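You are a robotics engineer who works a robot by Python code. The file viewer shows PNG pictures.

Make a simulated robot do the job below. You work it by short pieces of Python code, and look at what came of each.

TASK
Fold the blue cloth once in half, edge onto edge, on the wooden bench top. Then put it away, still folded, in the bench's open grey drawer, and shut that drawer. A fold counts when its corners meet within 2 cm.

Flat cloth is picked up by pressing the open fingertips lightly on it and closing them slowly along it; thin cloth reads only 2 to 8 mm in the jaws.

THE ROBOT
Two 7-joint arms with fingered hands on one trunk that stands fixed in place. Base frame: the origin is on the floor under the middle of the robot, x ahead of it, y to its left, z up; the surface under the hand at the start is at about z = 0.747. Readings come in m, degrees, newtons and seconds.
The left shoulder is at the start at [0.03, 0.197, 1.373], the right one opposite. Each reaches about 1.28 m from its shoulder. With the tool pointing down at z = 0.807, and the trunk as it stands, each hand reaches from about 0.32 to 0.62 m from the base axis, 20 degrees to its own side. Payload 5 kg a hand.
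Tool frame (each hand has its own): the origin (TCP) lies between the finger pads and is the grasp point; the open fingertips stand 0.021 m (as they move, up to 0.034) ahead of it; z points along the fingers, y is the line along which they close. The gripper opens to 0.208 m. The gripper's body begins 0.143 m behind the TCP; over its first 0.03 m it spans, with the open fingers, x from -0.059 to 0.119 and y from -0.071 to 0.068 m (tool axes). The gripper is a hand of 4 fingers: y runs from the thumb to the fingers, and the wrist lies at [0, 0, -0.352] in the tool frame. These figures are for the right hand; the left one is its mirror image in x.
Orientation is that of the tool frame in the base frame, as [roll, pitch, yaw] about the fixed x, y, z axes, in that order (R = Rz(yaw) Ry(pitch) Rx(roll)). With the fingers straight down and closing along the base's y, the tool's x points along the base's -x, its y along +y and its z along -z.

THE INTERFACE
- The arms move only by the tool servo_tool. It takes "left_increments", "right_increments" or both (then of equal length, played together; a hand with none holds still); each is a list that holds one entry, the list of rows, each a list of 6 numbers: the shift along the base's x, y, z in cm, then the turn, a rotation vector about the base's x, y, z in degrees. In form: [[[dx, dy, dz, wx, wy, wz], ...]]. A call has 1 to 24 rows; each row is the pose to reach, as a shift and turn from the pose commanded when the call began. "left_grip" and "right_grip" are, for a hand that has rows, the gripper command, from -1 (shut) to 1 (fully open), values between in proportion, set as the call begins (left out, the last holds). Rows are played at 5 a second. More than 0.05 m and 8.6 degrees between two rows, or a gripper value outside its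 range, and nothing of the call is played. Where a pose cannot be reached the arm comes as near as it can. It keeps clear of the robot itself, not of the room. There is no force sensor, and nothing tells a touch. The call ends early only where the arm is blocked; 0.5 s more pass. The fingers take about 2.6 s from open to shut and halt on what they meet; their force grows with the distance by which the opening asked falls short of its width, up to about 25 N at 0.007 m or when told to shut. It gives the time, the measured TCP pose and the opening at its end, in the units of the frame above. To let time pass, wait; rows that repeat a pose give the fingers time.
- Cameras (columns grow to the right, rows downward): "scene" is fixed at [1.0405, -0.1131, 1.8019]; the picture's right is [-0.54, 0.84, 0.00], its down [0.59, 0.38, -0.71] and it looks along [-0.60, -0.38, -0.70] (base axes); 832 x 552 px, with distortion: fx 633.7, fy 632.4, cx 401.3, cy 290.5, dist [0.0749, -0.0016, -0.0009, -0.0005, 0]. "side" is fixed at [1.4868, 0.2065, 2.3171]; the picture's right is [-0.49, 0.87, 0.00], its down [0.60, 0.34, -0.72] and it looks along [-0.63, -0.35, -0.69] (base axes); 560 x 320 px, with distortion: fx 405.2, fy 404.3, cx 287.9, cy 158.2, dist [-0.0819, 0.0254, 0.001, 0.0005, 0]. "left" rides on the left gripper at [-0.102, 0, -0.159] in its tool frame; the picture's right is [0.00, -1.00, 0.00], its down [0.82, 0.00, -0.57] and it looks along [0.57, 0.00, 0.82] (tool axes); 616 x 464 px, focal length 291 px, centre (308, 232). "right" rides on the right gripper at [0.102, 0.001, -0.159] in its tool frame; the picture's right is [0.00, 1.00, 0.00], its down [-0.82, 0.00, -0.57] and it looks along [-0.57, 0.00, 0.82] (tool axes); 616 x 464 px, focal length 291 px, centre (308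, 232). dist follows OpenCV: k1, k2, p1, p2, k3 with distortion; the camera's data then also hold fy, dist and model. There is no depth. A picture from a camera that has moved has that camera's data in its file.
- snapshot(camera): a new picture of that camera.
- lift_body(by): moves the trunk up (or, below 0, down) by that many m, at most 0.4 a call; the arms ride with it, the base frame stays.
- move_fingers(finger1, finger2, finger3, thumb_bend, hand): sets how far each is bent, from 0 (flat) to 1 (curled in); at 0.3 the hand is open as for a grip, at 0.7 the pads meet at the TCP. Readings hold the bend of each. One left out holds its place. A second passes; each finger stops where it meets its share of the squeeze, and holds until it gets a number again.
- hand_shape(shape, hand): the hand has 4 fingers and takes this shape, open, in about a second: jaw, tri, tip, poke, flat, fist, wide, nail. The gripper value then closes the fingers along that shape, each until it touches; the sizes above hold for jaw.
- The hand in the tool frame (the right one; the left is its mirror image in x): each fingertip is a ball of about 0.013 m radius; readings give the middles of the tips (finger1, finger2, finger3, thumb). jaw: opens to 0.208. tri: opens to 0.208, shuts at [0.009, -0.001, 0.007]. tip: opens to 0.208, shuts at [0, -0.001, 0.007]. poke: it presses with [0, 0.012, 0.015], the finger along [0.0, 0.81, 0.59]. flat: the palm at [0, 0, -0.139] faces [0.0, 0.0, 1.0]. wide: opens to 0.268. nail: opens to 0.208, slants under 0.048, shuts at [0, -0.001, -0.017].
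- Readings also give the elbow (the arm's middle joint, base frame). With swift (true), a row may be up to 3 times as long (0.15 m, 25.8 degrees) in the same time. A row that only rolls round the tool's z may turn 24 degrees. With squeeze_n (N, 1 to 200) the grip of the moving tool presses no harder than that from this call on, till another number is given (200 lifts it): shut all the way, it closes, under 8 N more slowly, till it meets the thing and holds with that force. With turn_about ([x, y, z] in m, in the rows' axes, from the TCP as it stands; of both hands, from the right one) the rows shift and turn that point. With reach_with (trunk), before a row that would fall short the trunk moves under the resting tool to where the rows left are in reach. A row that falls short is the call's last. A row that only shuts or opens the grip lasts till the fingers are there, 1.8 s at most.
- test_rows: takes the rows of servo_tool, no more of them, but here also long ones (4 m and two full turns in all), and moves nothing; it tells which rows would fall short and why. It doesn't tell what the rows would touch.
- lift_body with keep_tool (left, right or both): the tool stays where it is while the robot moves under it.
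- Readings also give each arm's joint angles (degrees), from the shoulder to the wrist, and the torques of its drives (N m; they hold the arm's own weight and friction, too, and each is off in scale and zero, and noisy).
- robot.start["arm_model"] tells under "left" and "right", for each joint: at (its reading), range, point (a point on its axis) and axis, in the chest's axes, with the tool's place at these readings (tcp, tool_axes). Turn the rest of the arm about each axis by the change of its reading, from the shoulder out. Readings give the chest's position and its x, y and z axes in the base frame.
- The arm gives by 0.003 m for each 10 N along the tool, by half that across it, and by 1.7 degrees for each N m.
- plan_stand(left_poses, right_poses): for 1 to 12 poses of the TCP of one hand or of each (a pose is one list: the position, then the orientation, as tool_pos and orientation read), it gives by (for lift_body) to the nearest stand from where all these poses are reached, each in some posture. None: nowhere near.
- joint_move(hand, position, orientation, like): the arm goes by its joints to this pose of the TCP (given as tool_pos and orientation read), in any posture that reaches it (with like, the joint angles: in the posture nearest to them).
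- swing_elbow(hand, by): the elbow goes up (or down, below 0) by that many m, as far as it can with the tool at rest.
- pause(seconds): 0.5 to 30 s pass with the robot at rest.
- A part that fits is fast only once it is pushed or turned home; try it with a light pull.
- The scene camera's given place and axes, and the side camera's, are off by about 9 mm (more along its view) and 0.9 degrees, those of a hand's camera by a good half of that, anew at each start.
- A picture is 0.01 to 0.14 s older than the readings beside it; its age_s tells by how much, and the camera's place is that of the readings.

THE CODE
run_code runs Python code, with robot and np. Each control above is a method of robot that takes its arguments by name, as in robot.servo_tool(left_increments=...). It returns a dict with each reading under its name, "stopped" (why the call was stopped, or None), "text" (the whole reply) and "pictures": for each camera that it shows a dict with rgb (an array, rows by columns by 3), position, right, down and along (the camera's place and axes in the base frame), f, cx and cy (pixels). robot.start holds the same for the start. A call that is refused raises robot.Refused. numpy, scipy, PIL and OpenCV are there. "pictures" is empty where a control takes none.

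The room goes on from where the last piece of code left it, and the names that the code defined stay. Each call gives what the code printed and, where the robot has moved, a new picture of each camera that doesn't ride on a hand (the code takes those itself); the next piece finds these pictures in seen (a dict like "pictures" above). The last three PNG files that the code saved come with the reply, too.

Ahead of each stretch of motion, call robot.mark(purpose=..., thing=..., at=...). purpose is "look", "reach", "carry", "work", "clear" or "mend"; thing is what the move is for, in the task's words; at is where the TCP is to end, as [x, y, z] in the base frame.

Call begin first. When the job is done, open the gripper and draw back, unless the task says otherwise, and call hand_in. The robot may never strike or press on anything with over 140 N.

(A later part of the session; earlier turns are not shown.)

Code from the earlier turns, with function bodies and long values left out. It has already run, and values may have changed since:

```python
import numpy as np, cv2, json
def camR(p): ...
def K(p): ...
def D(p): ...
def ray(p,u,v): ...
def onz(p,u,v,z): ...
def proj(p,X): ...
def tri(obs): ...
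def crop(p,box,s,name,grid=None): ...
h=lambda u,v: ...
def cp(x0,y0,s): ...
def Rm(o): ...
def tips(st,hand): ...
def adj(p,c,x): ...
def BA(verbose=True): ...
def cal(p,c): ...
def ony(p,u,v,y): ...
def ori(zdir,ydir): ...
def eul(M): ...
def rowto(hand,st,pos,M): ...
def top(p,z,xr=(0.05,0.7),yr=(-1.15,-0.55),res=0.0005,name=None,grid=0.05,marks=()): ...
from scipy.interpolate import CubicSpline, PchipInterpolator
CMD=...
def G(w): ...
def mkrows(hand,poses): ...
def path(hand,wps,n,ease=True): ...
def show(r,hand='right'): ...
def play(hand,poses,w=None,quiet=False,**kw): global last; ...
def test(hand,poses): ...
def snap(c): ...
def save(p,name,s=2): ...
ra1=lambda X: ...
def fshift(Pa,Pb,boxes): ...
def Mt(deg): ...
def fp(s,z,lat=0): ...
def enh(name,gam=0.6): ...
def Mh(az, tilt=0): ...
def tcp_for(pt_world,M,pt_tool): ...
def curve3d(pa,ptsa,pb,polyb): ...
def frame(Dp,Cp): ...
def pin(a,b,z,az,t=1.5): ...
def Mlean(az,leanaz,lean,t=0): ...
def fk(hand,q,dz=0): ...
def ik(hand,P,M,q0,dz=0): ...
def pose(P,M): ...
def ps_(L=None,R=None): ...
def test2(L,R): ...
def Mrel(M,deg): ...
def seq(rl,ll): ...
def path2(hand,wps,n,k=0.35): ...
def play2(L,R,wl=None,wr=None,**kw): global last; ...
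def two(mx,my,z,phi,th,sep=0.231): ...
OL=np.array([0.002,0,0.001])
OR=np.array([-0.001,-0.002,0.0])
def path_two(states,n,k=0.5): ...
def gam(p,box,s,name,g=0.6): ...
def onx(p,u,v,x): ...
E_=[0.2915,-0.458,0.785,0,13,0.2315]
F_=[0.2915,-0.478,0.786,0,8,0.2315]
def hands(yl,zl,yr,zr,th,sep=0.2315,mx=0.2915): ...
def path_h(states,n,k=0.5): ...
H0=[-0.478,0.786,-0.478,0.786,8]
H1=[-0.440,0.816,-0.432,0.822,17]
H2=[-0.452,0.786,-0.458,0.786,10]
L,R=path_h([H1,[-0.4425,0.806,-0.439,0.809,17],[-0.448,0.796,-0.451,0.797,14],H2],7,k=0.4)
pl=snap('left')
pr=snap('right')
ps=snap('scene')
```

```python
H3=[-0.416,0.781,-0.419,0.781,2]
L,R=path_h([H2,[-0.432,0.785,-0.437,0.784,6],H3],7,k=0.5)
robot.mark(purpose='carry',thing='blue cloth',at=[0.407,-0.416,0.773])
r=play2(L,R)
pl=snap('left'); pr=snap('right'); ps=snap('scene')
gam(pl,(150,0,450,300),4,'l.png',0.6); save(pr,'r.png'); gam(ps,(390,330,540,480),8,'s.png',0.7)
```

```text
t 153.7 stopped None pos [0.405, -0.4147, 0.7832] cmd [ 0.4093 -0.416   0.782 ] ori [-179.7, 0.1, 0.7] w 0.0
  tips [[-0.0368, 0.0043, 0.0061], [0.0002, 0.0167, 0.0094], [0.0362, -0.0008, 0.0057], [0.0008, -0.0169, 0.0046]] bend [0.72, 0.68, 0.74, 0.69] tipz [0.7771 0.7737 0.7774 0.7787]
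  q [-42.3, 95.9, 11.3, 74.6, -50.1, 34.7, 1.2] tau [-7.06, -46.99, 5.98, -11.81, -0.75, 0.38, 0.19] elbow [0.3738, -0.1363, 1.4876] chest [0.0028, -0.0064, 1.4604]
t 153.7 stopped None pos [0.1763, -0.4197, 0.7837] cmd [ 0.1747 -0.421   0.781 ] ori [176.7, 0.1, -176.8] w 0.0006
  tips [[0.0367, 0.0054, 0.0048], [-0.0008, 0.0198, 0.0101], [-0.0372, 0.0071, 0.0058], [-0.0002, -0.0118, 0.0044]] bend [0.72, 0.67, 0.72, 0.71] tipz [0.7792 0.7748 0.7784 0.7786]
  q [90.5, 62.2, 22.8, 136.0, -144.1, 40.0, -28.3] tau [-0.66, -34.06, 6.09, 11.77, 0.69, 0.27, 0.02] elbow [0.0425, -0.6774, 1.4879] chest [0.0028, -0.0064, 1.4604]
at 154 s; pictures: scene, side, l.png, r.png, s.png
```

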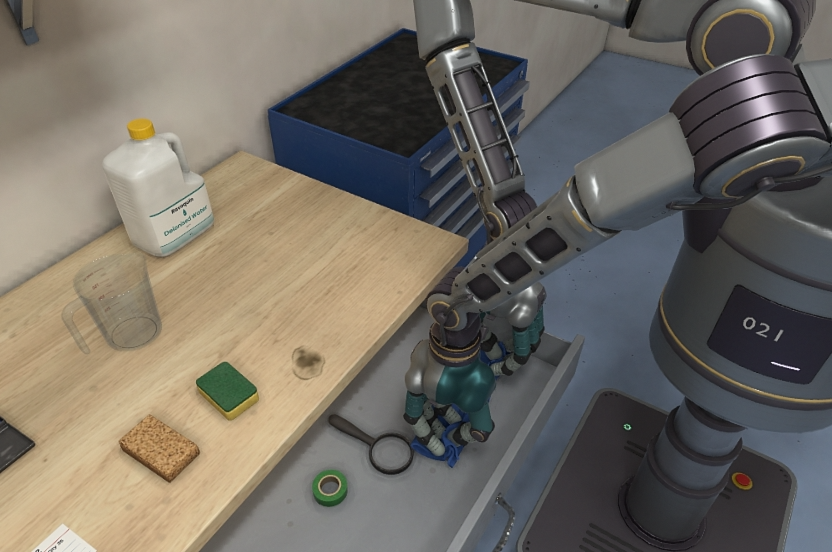

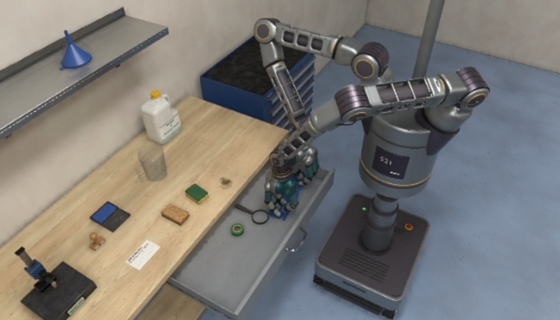

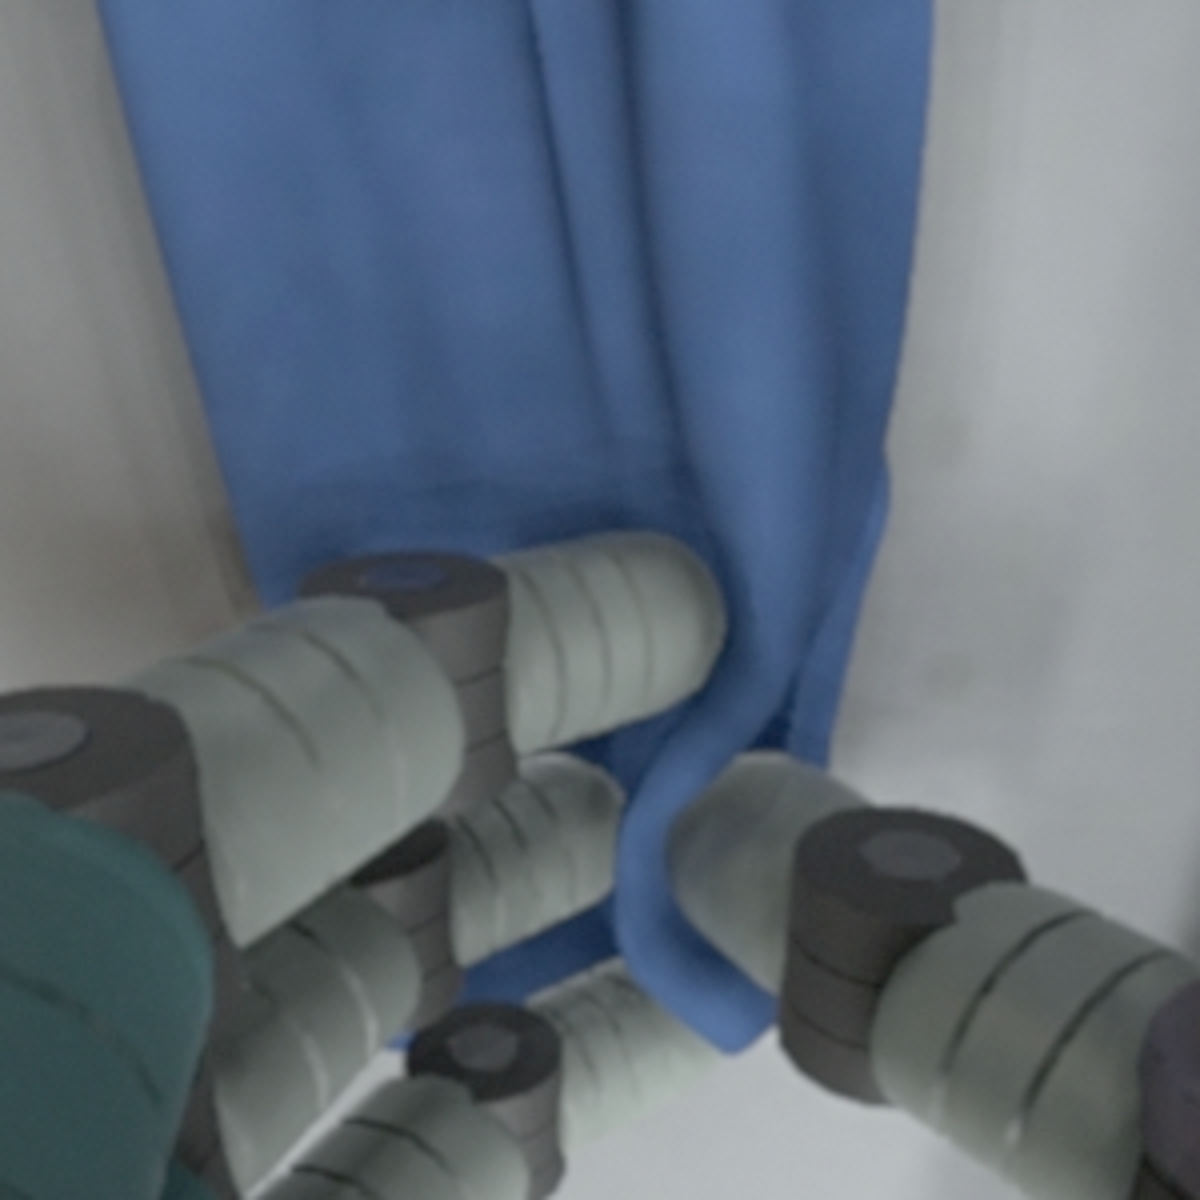

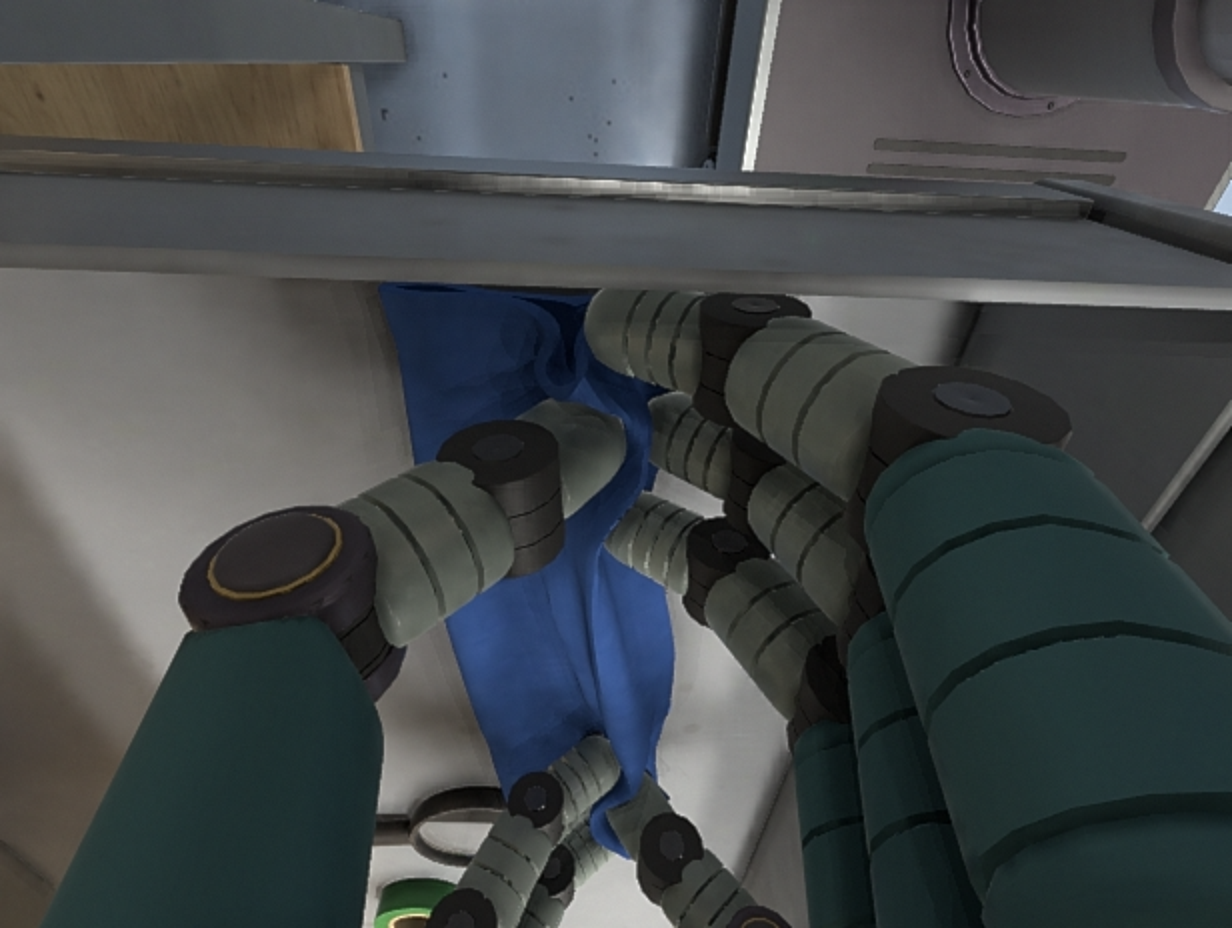

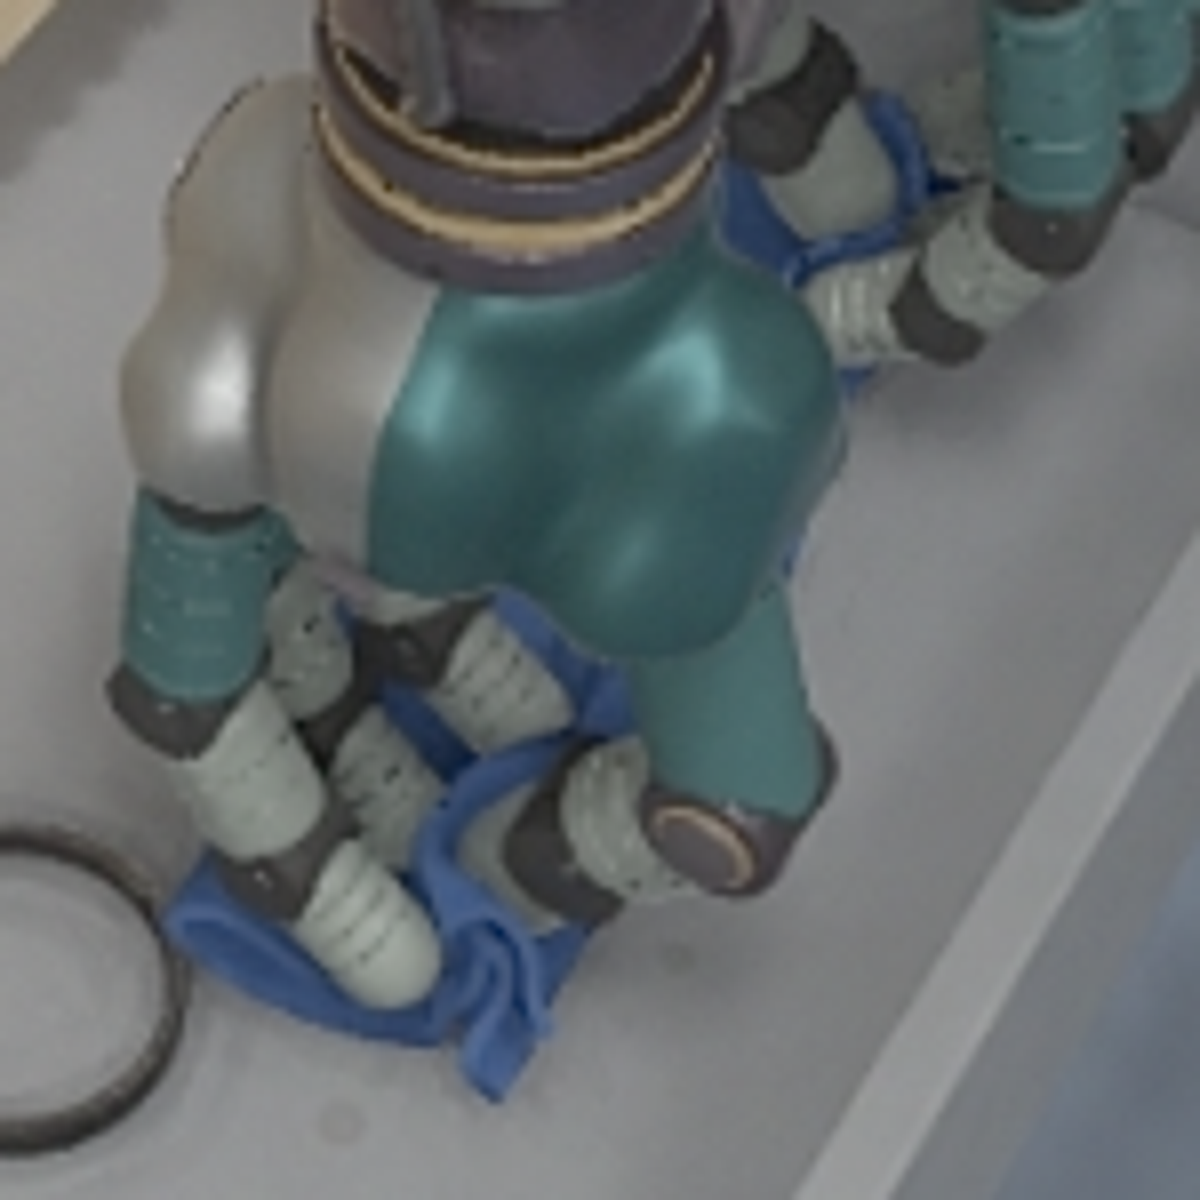

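```python
H4=[-0.414,0.7700,-0.417,0.7695,0]
L,R=path_h([H3,H4],4,k=0.5)
robot.mark(purpose='carry',thing='blue cloth',at=[0.407,-0.414,0.773])
r=play2(L,R)
pl=snap('left'); pr=snap('right'); ps=snap('scene')
gam(pl,(150,0,450,300),4,'l.png',0.6); gam(pr,(170,120,616,460),3,'r.png',0.6); gam(ps,(390,330,540,480),8,'s.png',0.7)
```

```text
t 154.9 stopped None pos [0.4063, -0.414, 0.7763] cmd [ 0.4093 -0.414   0.771 ] ori [177.8, 0.2, 1.0] w 0.0
  tips [[-0.0368, 0.0043, 0.0061], [0.0002, 0.0167, 0.0094], [0.0362, -0.0008, 0.0057], [0.0, -0.0159, 0.0055]] bend [0.72, 0.68, 0.74, 0.69] tipz [0.7705 0.7675 0.7704 0.7702]
  q [-41.7, 95.6, 10.4, 76.3, -51.0, 30.8, 2.1] tau [-5.31, -38.79, 2.33, -10.0, -1.04, 0.55, 0.24] elbow [0.3764, -0.1318, 1.491] chest [0.0013, -0.0039, 1.4601]
t 154.9 stopped None pos [0.1768, -0.4168, 0.7767] cmd [ 0.1747 -0.419   0.7695] ori [178.8, 0.2, -176.9] w 0.001
  tips [[0.0367, 0.0054, 0.0048], [-0.0008, 0.0198, 0.0101], [-0.0372, 0.0071, 0.0058], [-0.0002, -0.0115, 0.0031]] bend [0.72, 0.67, 0.72, 0.71] tipz [0.7719 0.767  0.7712 0.7734]
  q [90.8, 64.4, 23.0, 136.2, -146.7, 44.1, -26.4] tau [-0.33, -30.85, 4.58, 10.33, 1.04, -0.19, 0.01] elbow [0.0409, -0.6761, 1.4688] chest [0.0013, -0.0039, 1.4601]
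at 155 s; pictures: scene, side, l.png, r.png, s.png
```

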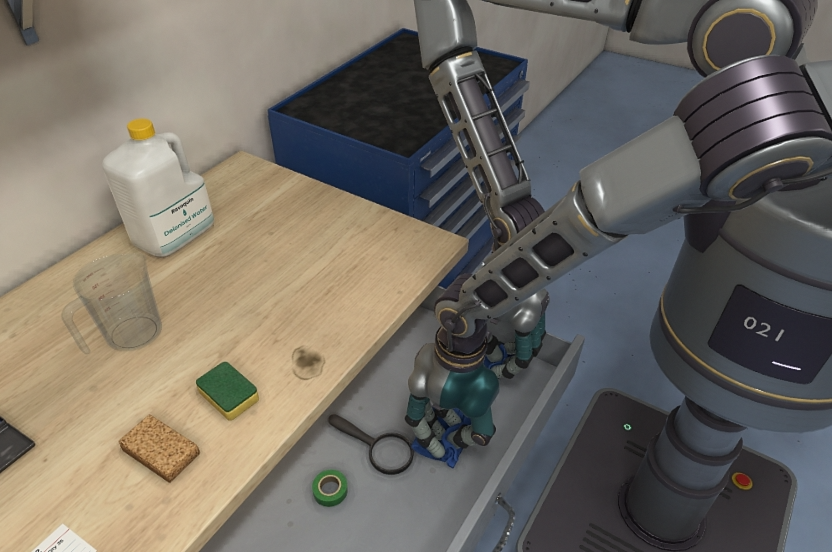

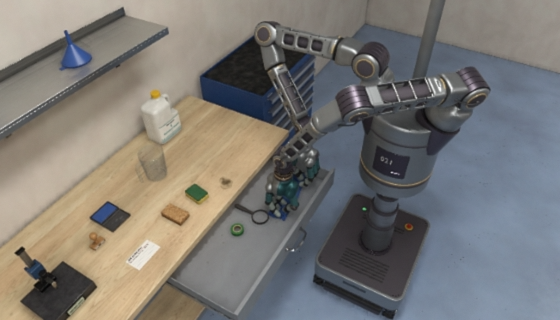

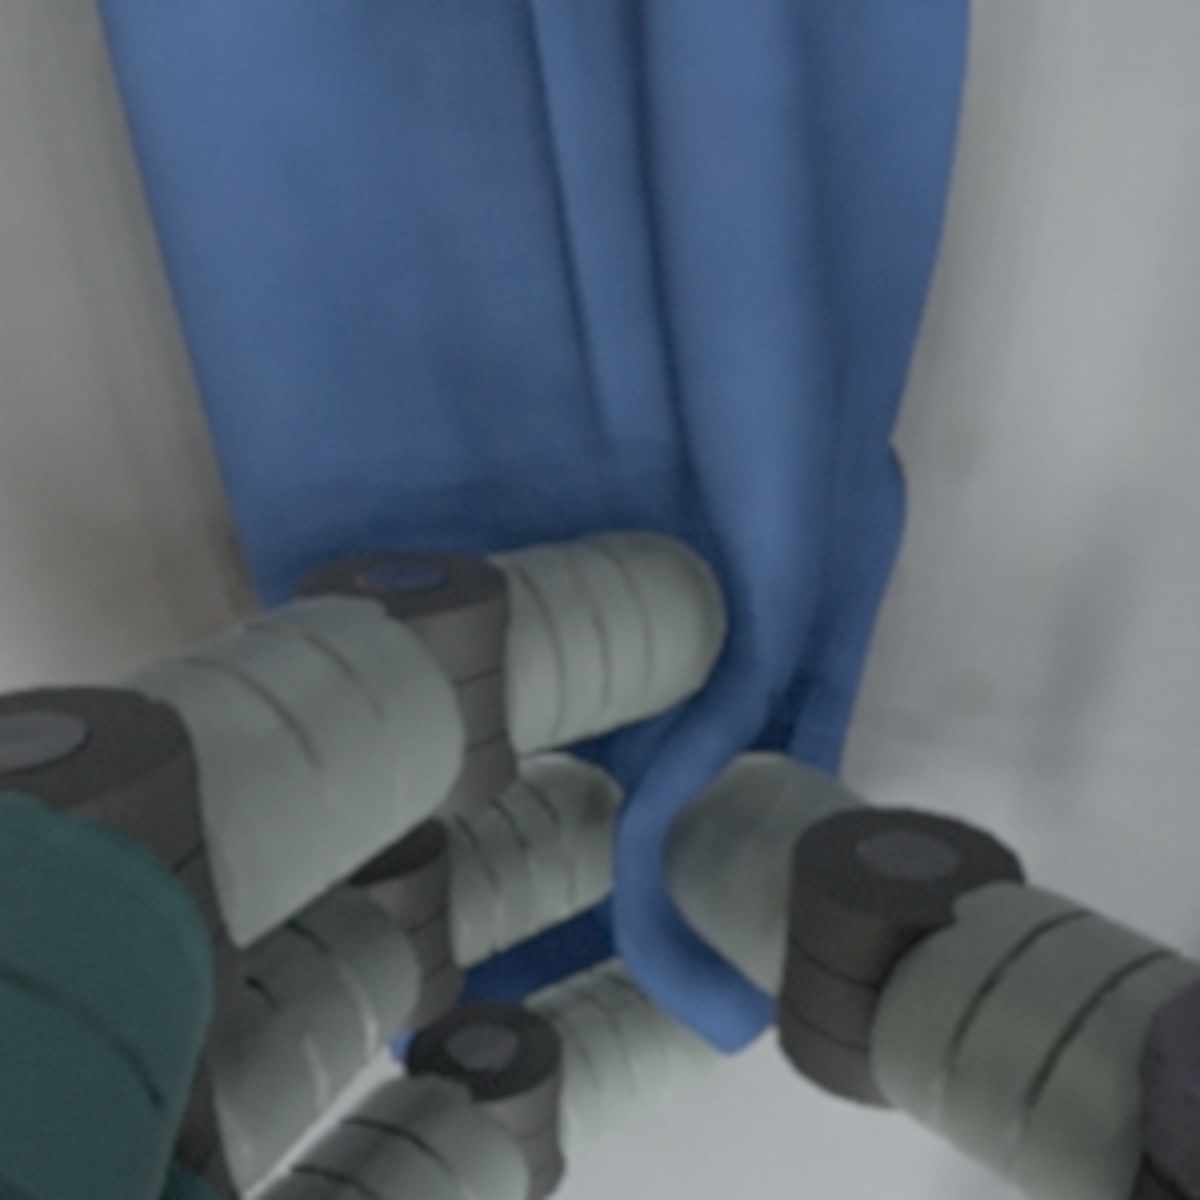

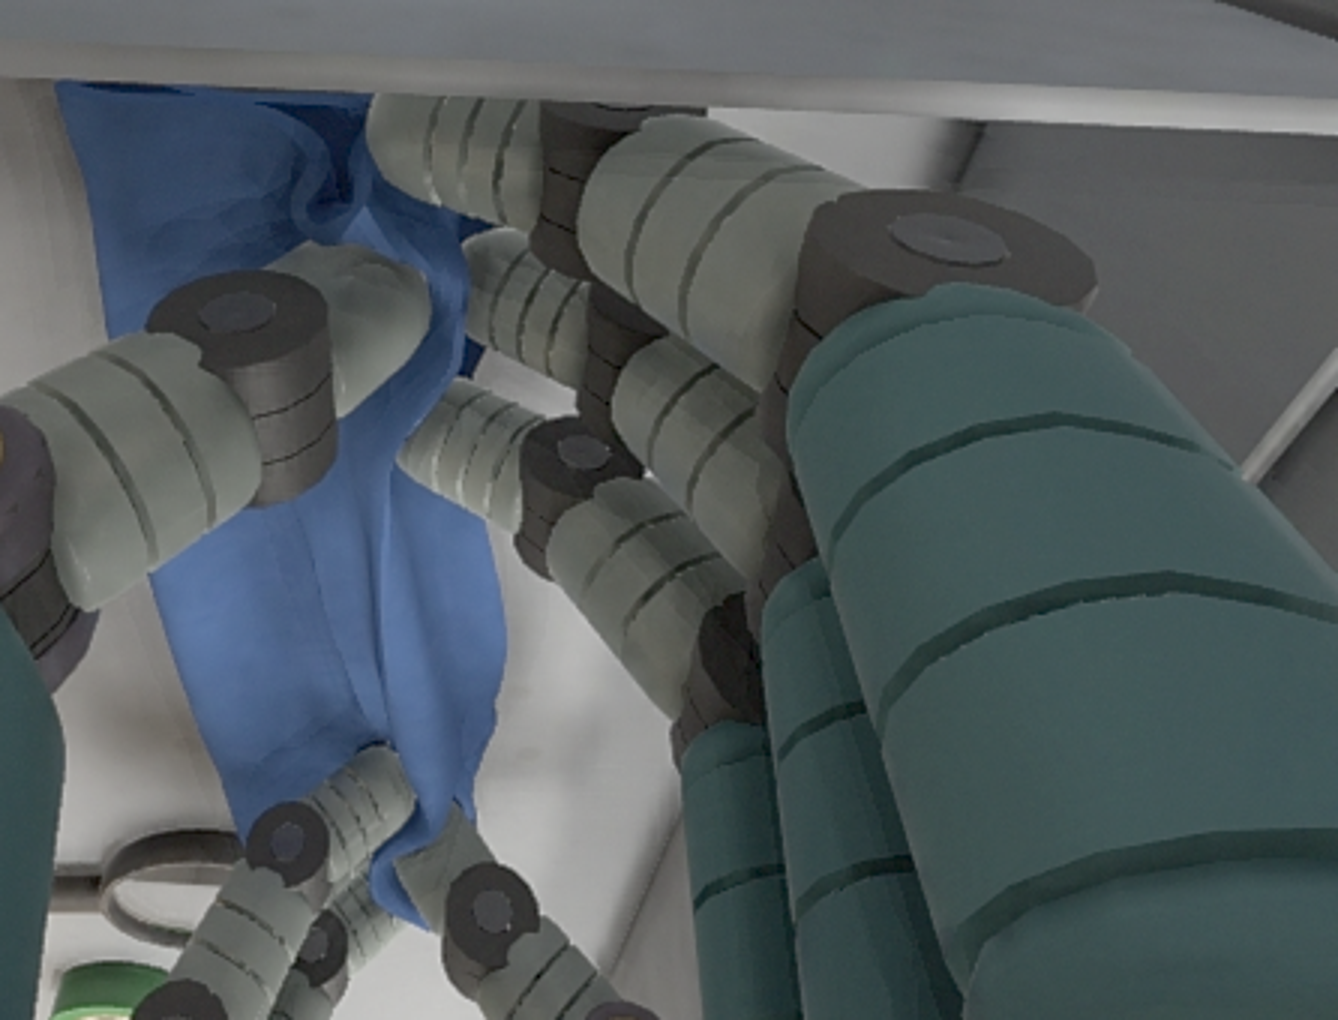

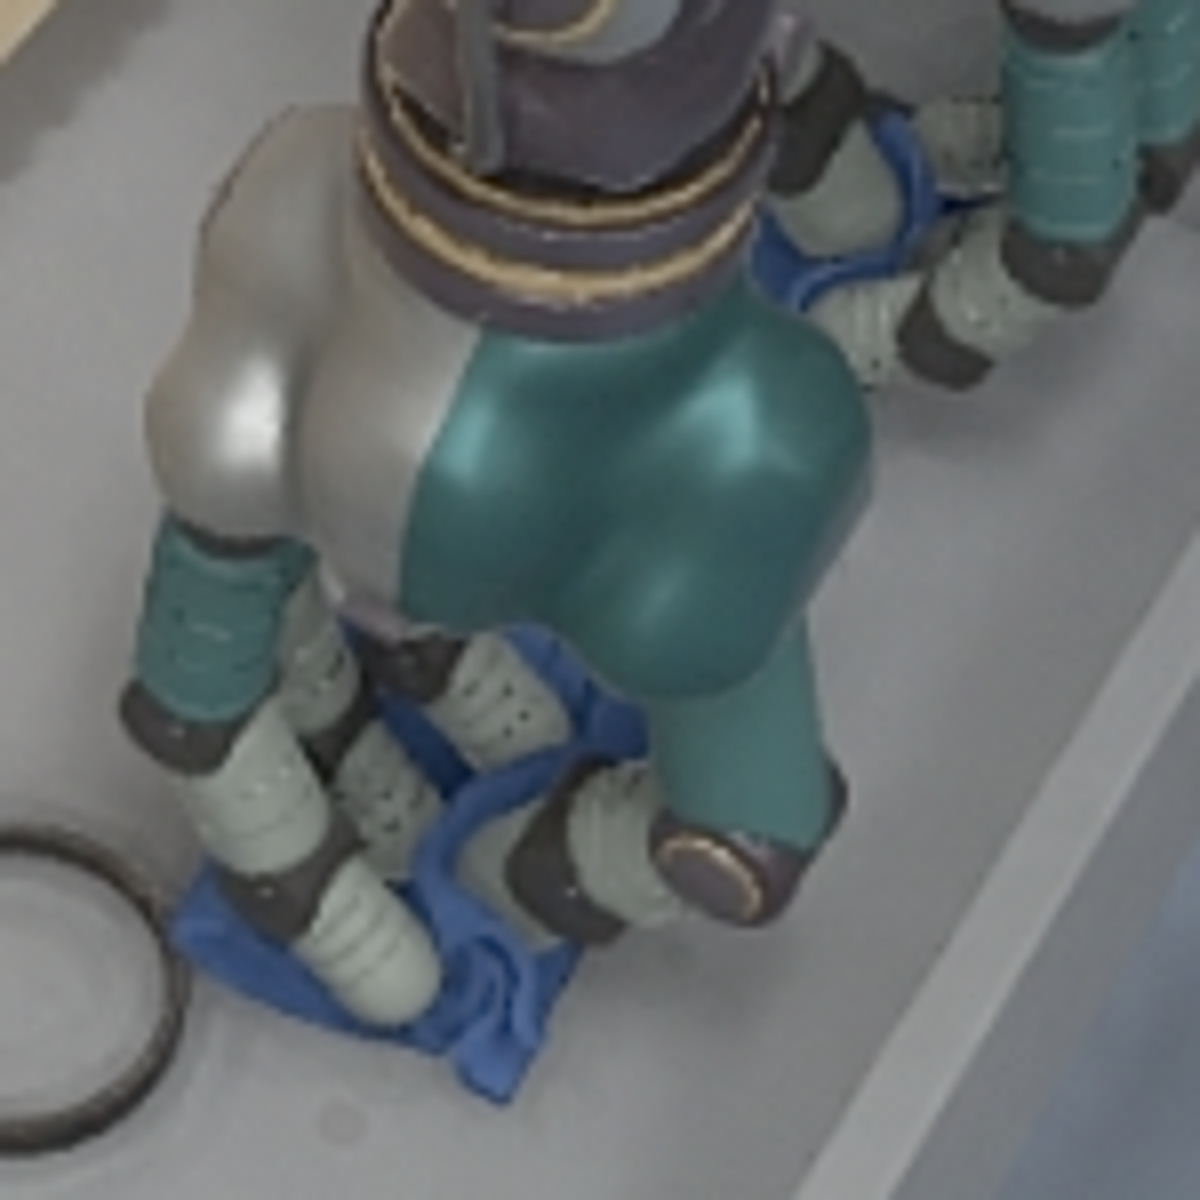

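```python
robot.mark(purpose='clear',thing='blue cloth',at=[0.407,-0.414,0.775])
L=[(CMD['left'][0]+[0,0,0.0008],CMD['left'][1])]*5; R=[(CMD['right'][0]+[0,0,0.0008],CMD['right'][1])]*5
r=play2(L,R,wl=0.046,wr=0.046)
pl=snap('left'); pr=snap('right'); ps=snap('scene')
gam(pl,(0,0,616,464),2,'l.png',0.6); gam(pr,(0,0,616,464),2,'r.png',0.6); gam(ps,(390,330,540,480),8,'s.png',0.7)
```

```text
t 157.0 stopped None pos [0.4079, -0.4137, 0.7751] cmd [ 0.4093 -0.414   0.7718] ori [178.1, 0.0, 0.9] w 0.0356
  tips [[-0.0371, 0.0301, 0.0076], [0.0, 0.03, 0.0082], [0.0369, 0.0286, 0.0068], [0.0005, -0.0279, 0.004]] bend [0.64, 0.63, 0.64, 0.64] tipz [0.7685 0.7679 0.7693 0.7702]
  q [-41.6, 95.8, 10.3, 76.1, -51.1, 30.8, 2.0] tau [-6.4, -42.89, 5.55, -8.94, -0.37, 0.4, 0.26] elbow [0.3778, -0.1334, 1.4852] chest [0.0018, -0.0041, 1.4599]
t 157.0 stopped None pos [0.176, -0.4173, 0.7766] cmd [ 0.1747 -0.419   0.7703] ori [179.5, 0.0, -176.8] w 0.0462
  tips [[0.0369, 0.0358, 0.0077], [0.0007, 0.037, 0.008], [-0.0367, 0.0366, 0.0081], [-0.0001, -0.0395, 0.0057]] bend [0.61, 0.61, 0.61, 0.61] tipz [0.7692 0.7689 0.7688 0.7706]
  q [90.9, 64.7, 23.2, 136.8, -147.5, 45.6, -25.8] tau [-0.42, -30.98, 5.46, 8.06, 0.43, 0.38, 0.1] elbow [0.041, -0.6774, 1.4668] chest [0.0018, -0.0041, 1.4599]
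at 157 s; pictures: scene, side, l.png, r.png, s.png
```

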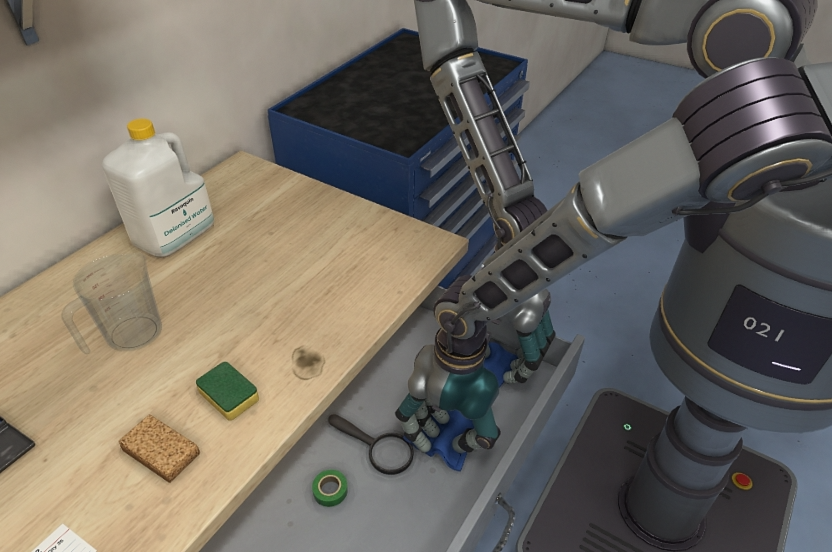

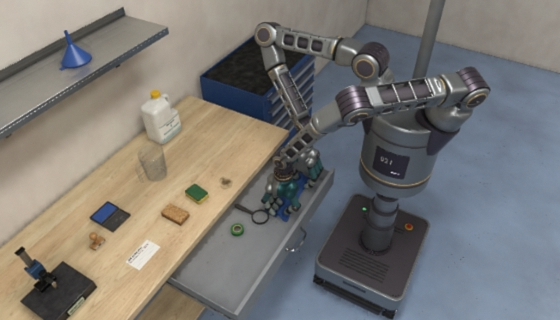

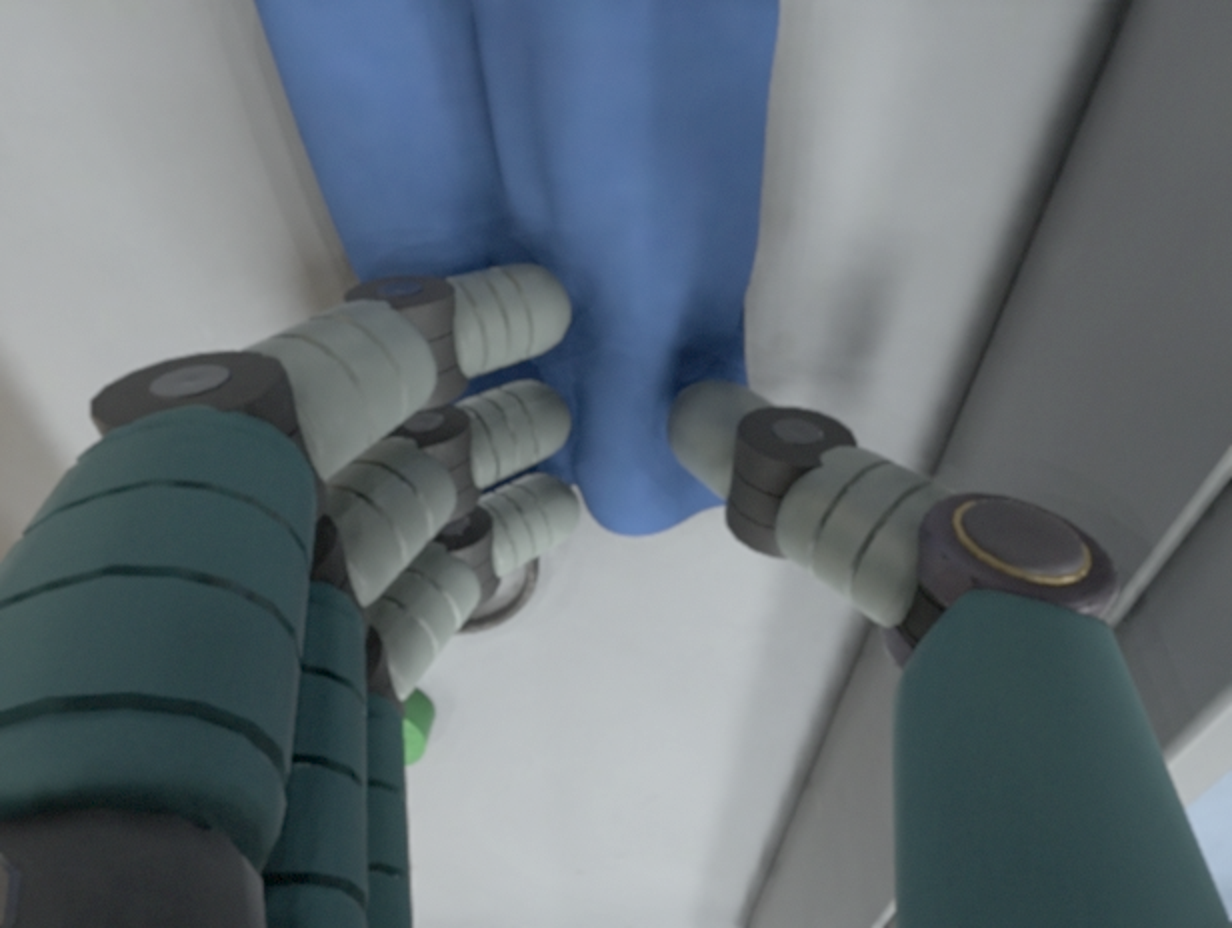

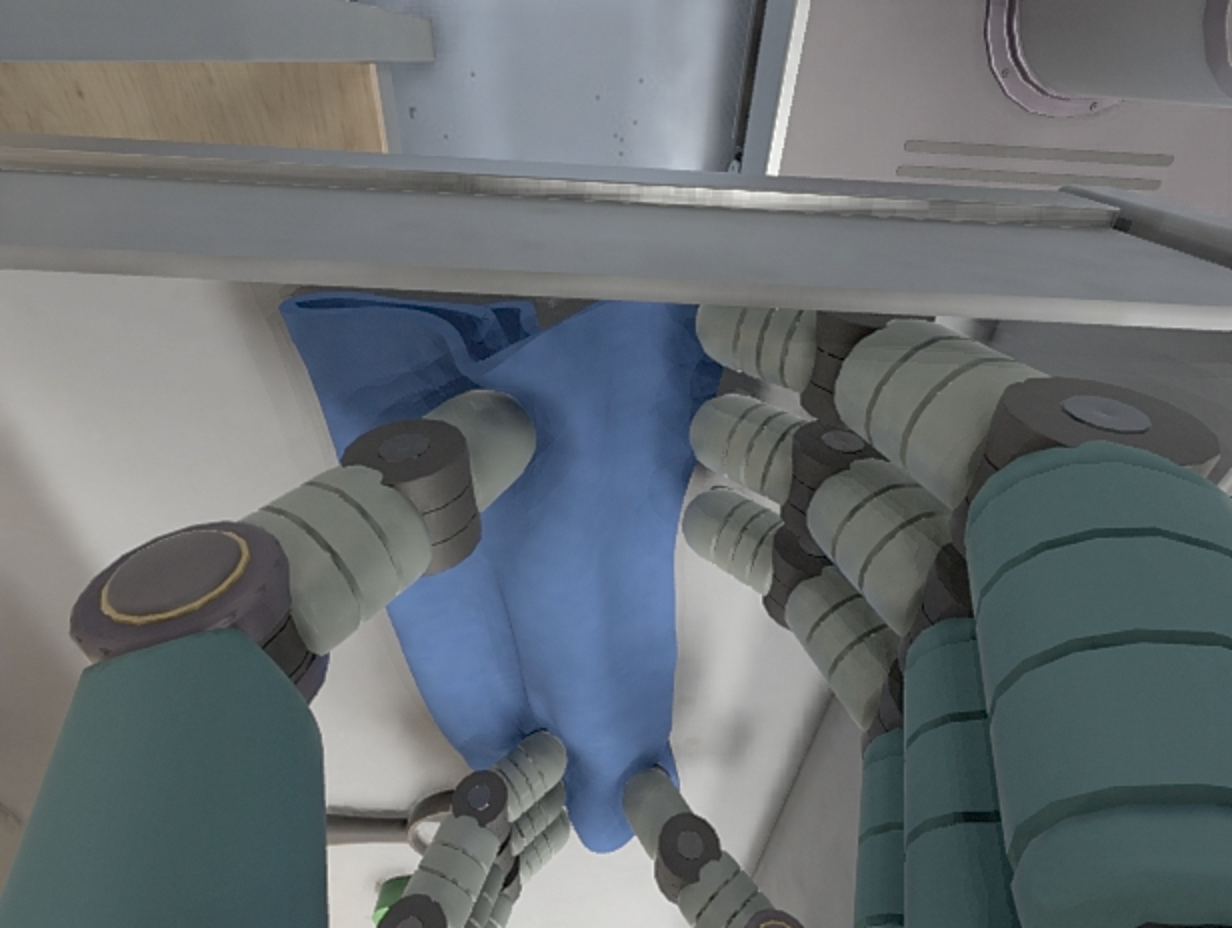

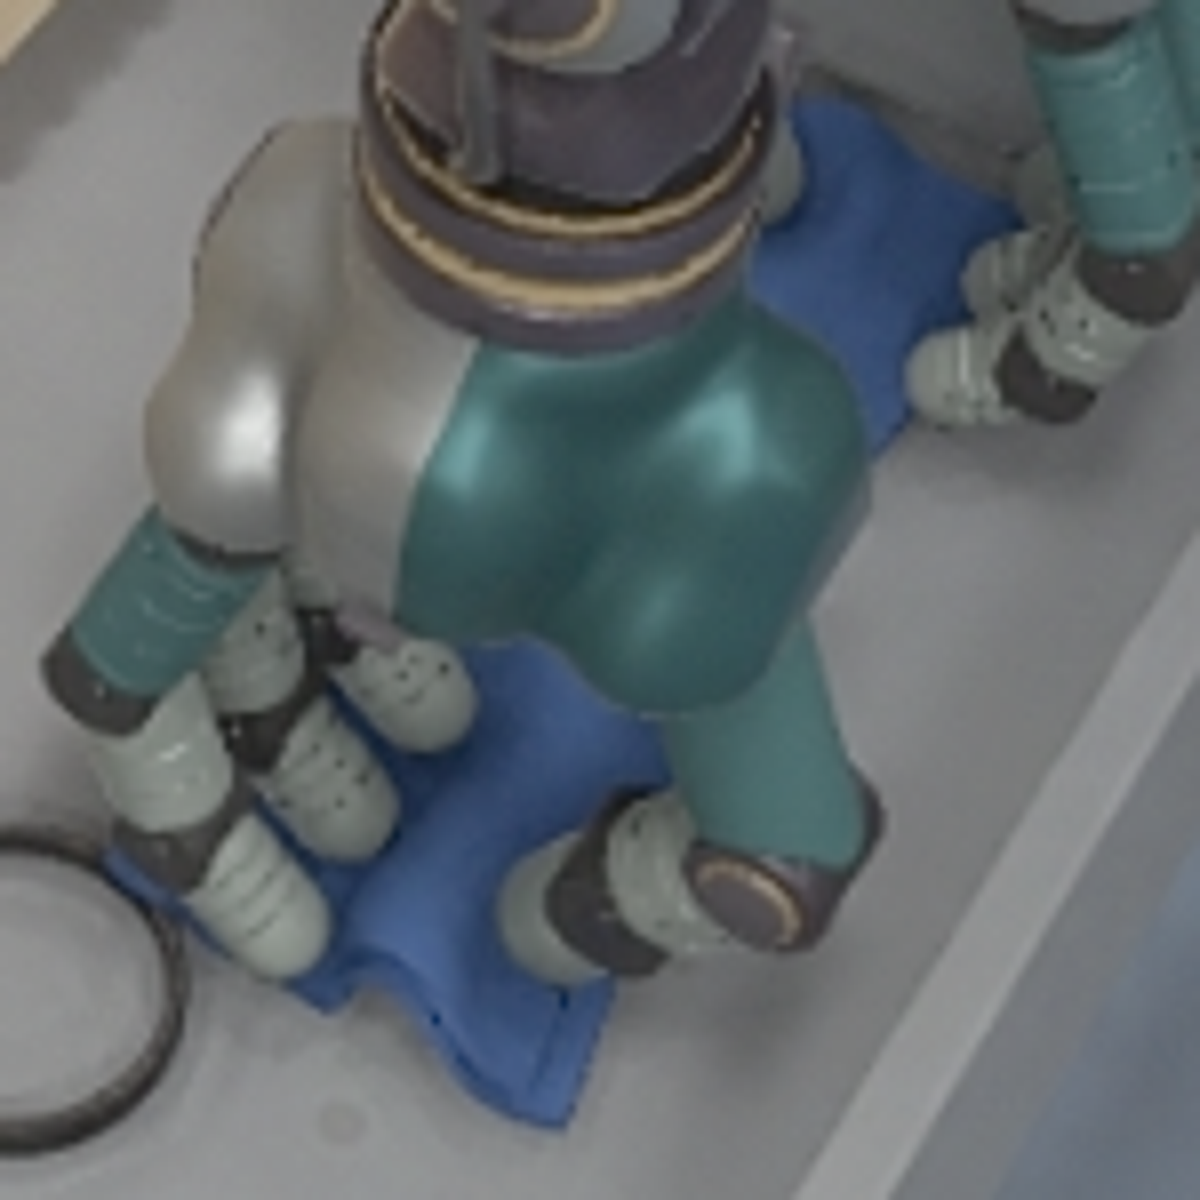

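```python
gam(pr,(130,135,400,270),5,'a.png',0.5); gam(ps,(475,330,545,400),15,'b.png',0.6)
pc=cal(pr,'right'); sc=cal(ps,'scene')
print([onz(pc,*h(u,v),0.756) for u,v in [(282,305),(530,303),(600,303),(720,380),(690,480),(676,600),(672,730),(400,620),(470,765)]])
print(tips(r,'right'),tips(r,'left'))
```

```text
[array([ 0.1461, -0.52  ,  0.756 ]), array([ 0.1414, -0.445 ,  0.756 ]), array([ 0.1403, -0.4239,  0.756 ]), array([ 0.1639, -0.3838,  0.756 ]), array([ 0.2048, -0.3885,  0.756 ]), array([ 0.269 , -0.3865,  0.756 ]), array([ 0.3691, -0.3774,  0.756 ]), array([ 0.2887, -0.5073,  0.756 ]), array([ 0.4109, -0.4875,  0.756 ])]
[[ 0.1372 -0.3835  0.7692]
 [ 0.1732 -0.3803  0.7689]
 [ 0.2106 -0.3786  0.7688]
 [ 0.1783 -0.4567  0.7706]] [[ 0.3713 -0.4446  0.7685]
 [ 0.4084 -0.444   0.7679]
 [ 0.4452 -0.4419  0.7693]
 [ 0.408  -0.3859  0.7702]]
at 157 s; pictures: a.png, b.png
```

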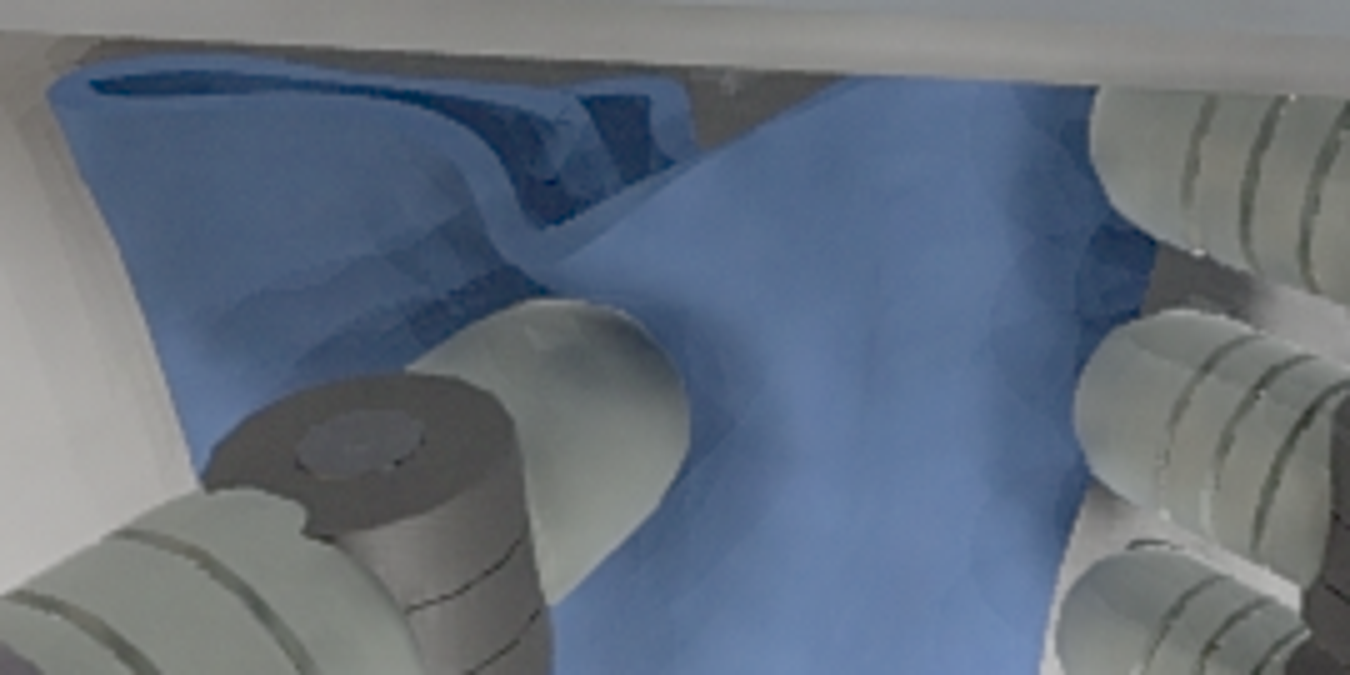

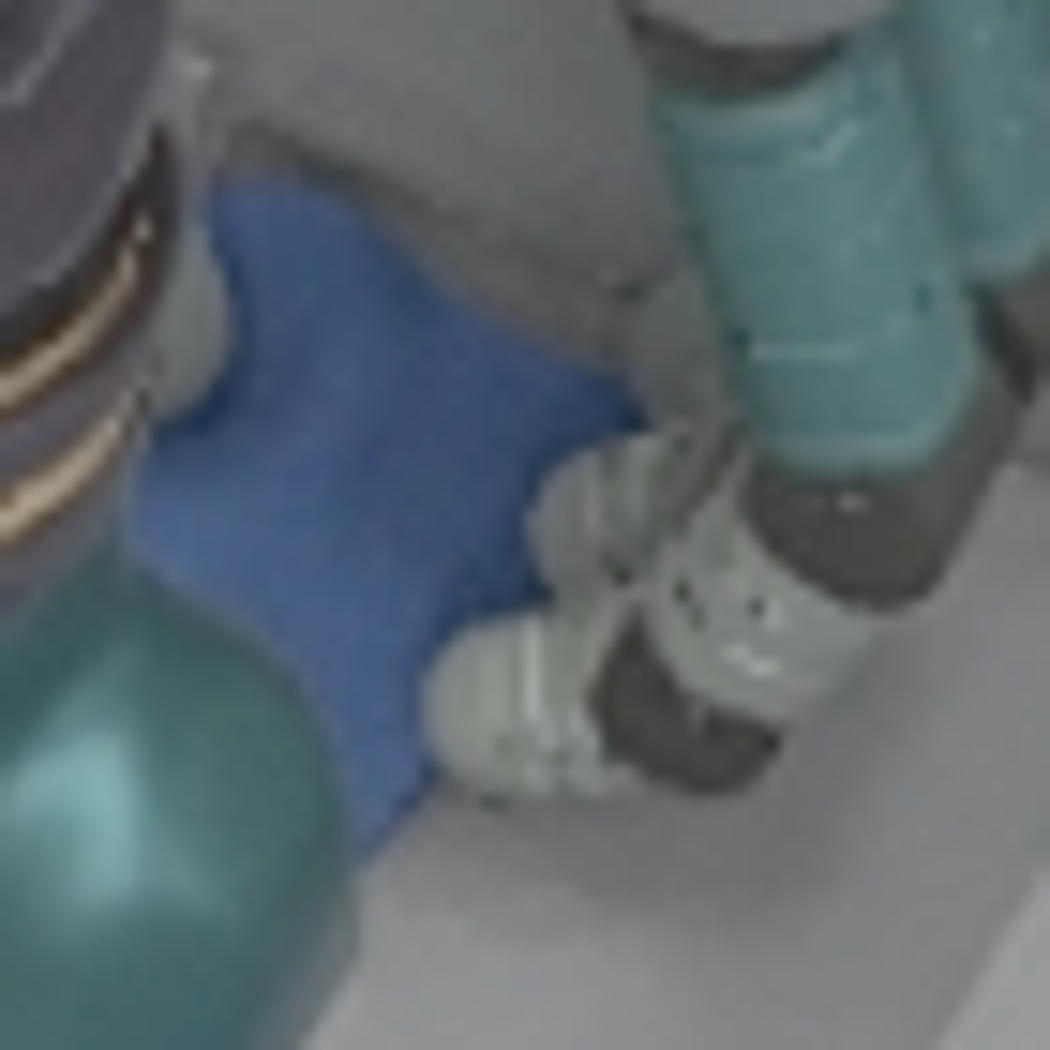

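```python
robot.mark(purpose='clear',thing='blue cloth',at=[0.42,-0.41,0.89])
L=[(CMD['left'][0]+[0,0,0.0005],CMD['left'][1])]*2; R=[(CMD['right'][0],CMD['right'][1])]*2
L+=path('left',[(CMD['left'][0]+[0,0,0.03],CMD['left'][1]),(np.array([0.46,-0.41,0.90]),CMD['left'][1])],9)
R+=path('right',[(CMD['right'][0]+[0.002,-0.002,0.03],CMD['right'][1]),(np.array([0.215,-0.43,0.89]),Mh(93,4))],9)
r=play2(L,R,wl=0.054)
pl=snap('left'); pr=snap('right'); ps=snap('scene')
gam(pl,(0,0,616,464),2,'l.png',0.6); gam(pr,(0,0,616,464),2,'r.png',0.6); gam(ps,(390,330,540,480),8,'s.png',0.7)
```

```text
t 161.0 stopped None pos [0.4586, -0.4087, 0.9009] cmd [ 0.46 -0.41  0.9 ] ori [178.4, 0.0, 0.8] w 0.0539
  tips [[-0.0369, 0.0385, 0.0093], [-0.0004, 0.0392, 0.0076], [0.036, 0.0397, 0.0093], [-0.0005, -0.042, 0.0049]] bend [0.6, 0.6, 0.6, 0.59] tipz [0.8927 0.8944 0.8927 0.8948]
  q [-38.6, 84.1, 14.0, 80.8, -47.5, 38.6, -3.9] tau [-9.5, -46.57, 9.52, -12.4, -0.18, -0.19, 0.43] elbow [0.4008, -0.088, 1.5743] chest [0.0035, -0.0051, 1.4588]
t 161.0 stopped None pos [0.213, -0.4287, 0.8904] cmd [ 0.215 -0.43   0.89 ] ori [176.0, 0.1, -177.0] w 0.0471
  tips [[0.0369, 0.0358, 0.0077], [0.0007, 0.037, 0.008], [-0.0367, 0.0366, 0.0081], [0.0, -0.0389, 0.0057]] bend [0.61, 0.61, 0.61, 0.61] tipz [0.8852 0.885  0.8849 0.882 ]
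  q [85.2, 46.1, 26.7, 142.8, -129.2, 32.7, -31.0] tau [-2.88, -34.4, 8.78, 8.48, 0.16, -0.35, 0.08] elbow [0.0813, -0.6486, 1.6179] chest [0.0035, -0.0051, 1.4588]
at 161 s; pictures: scene, side, l.png, r.png, s.png
```

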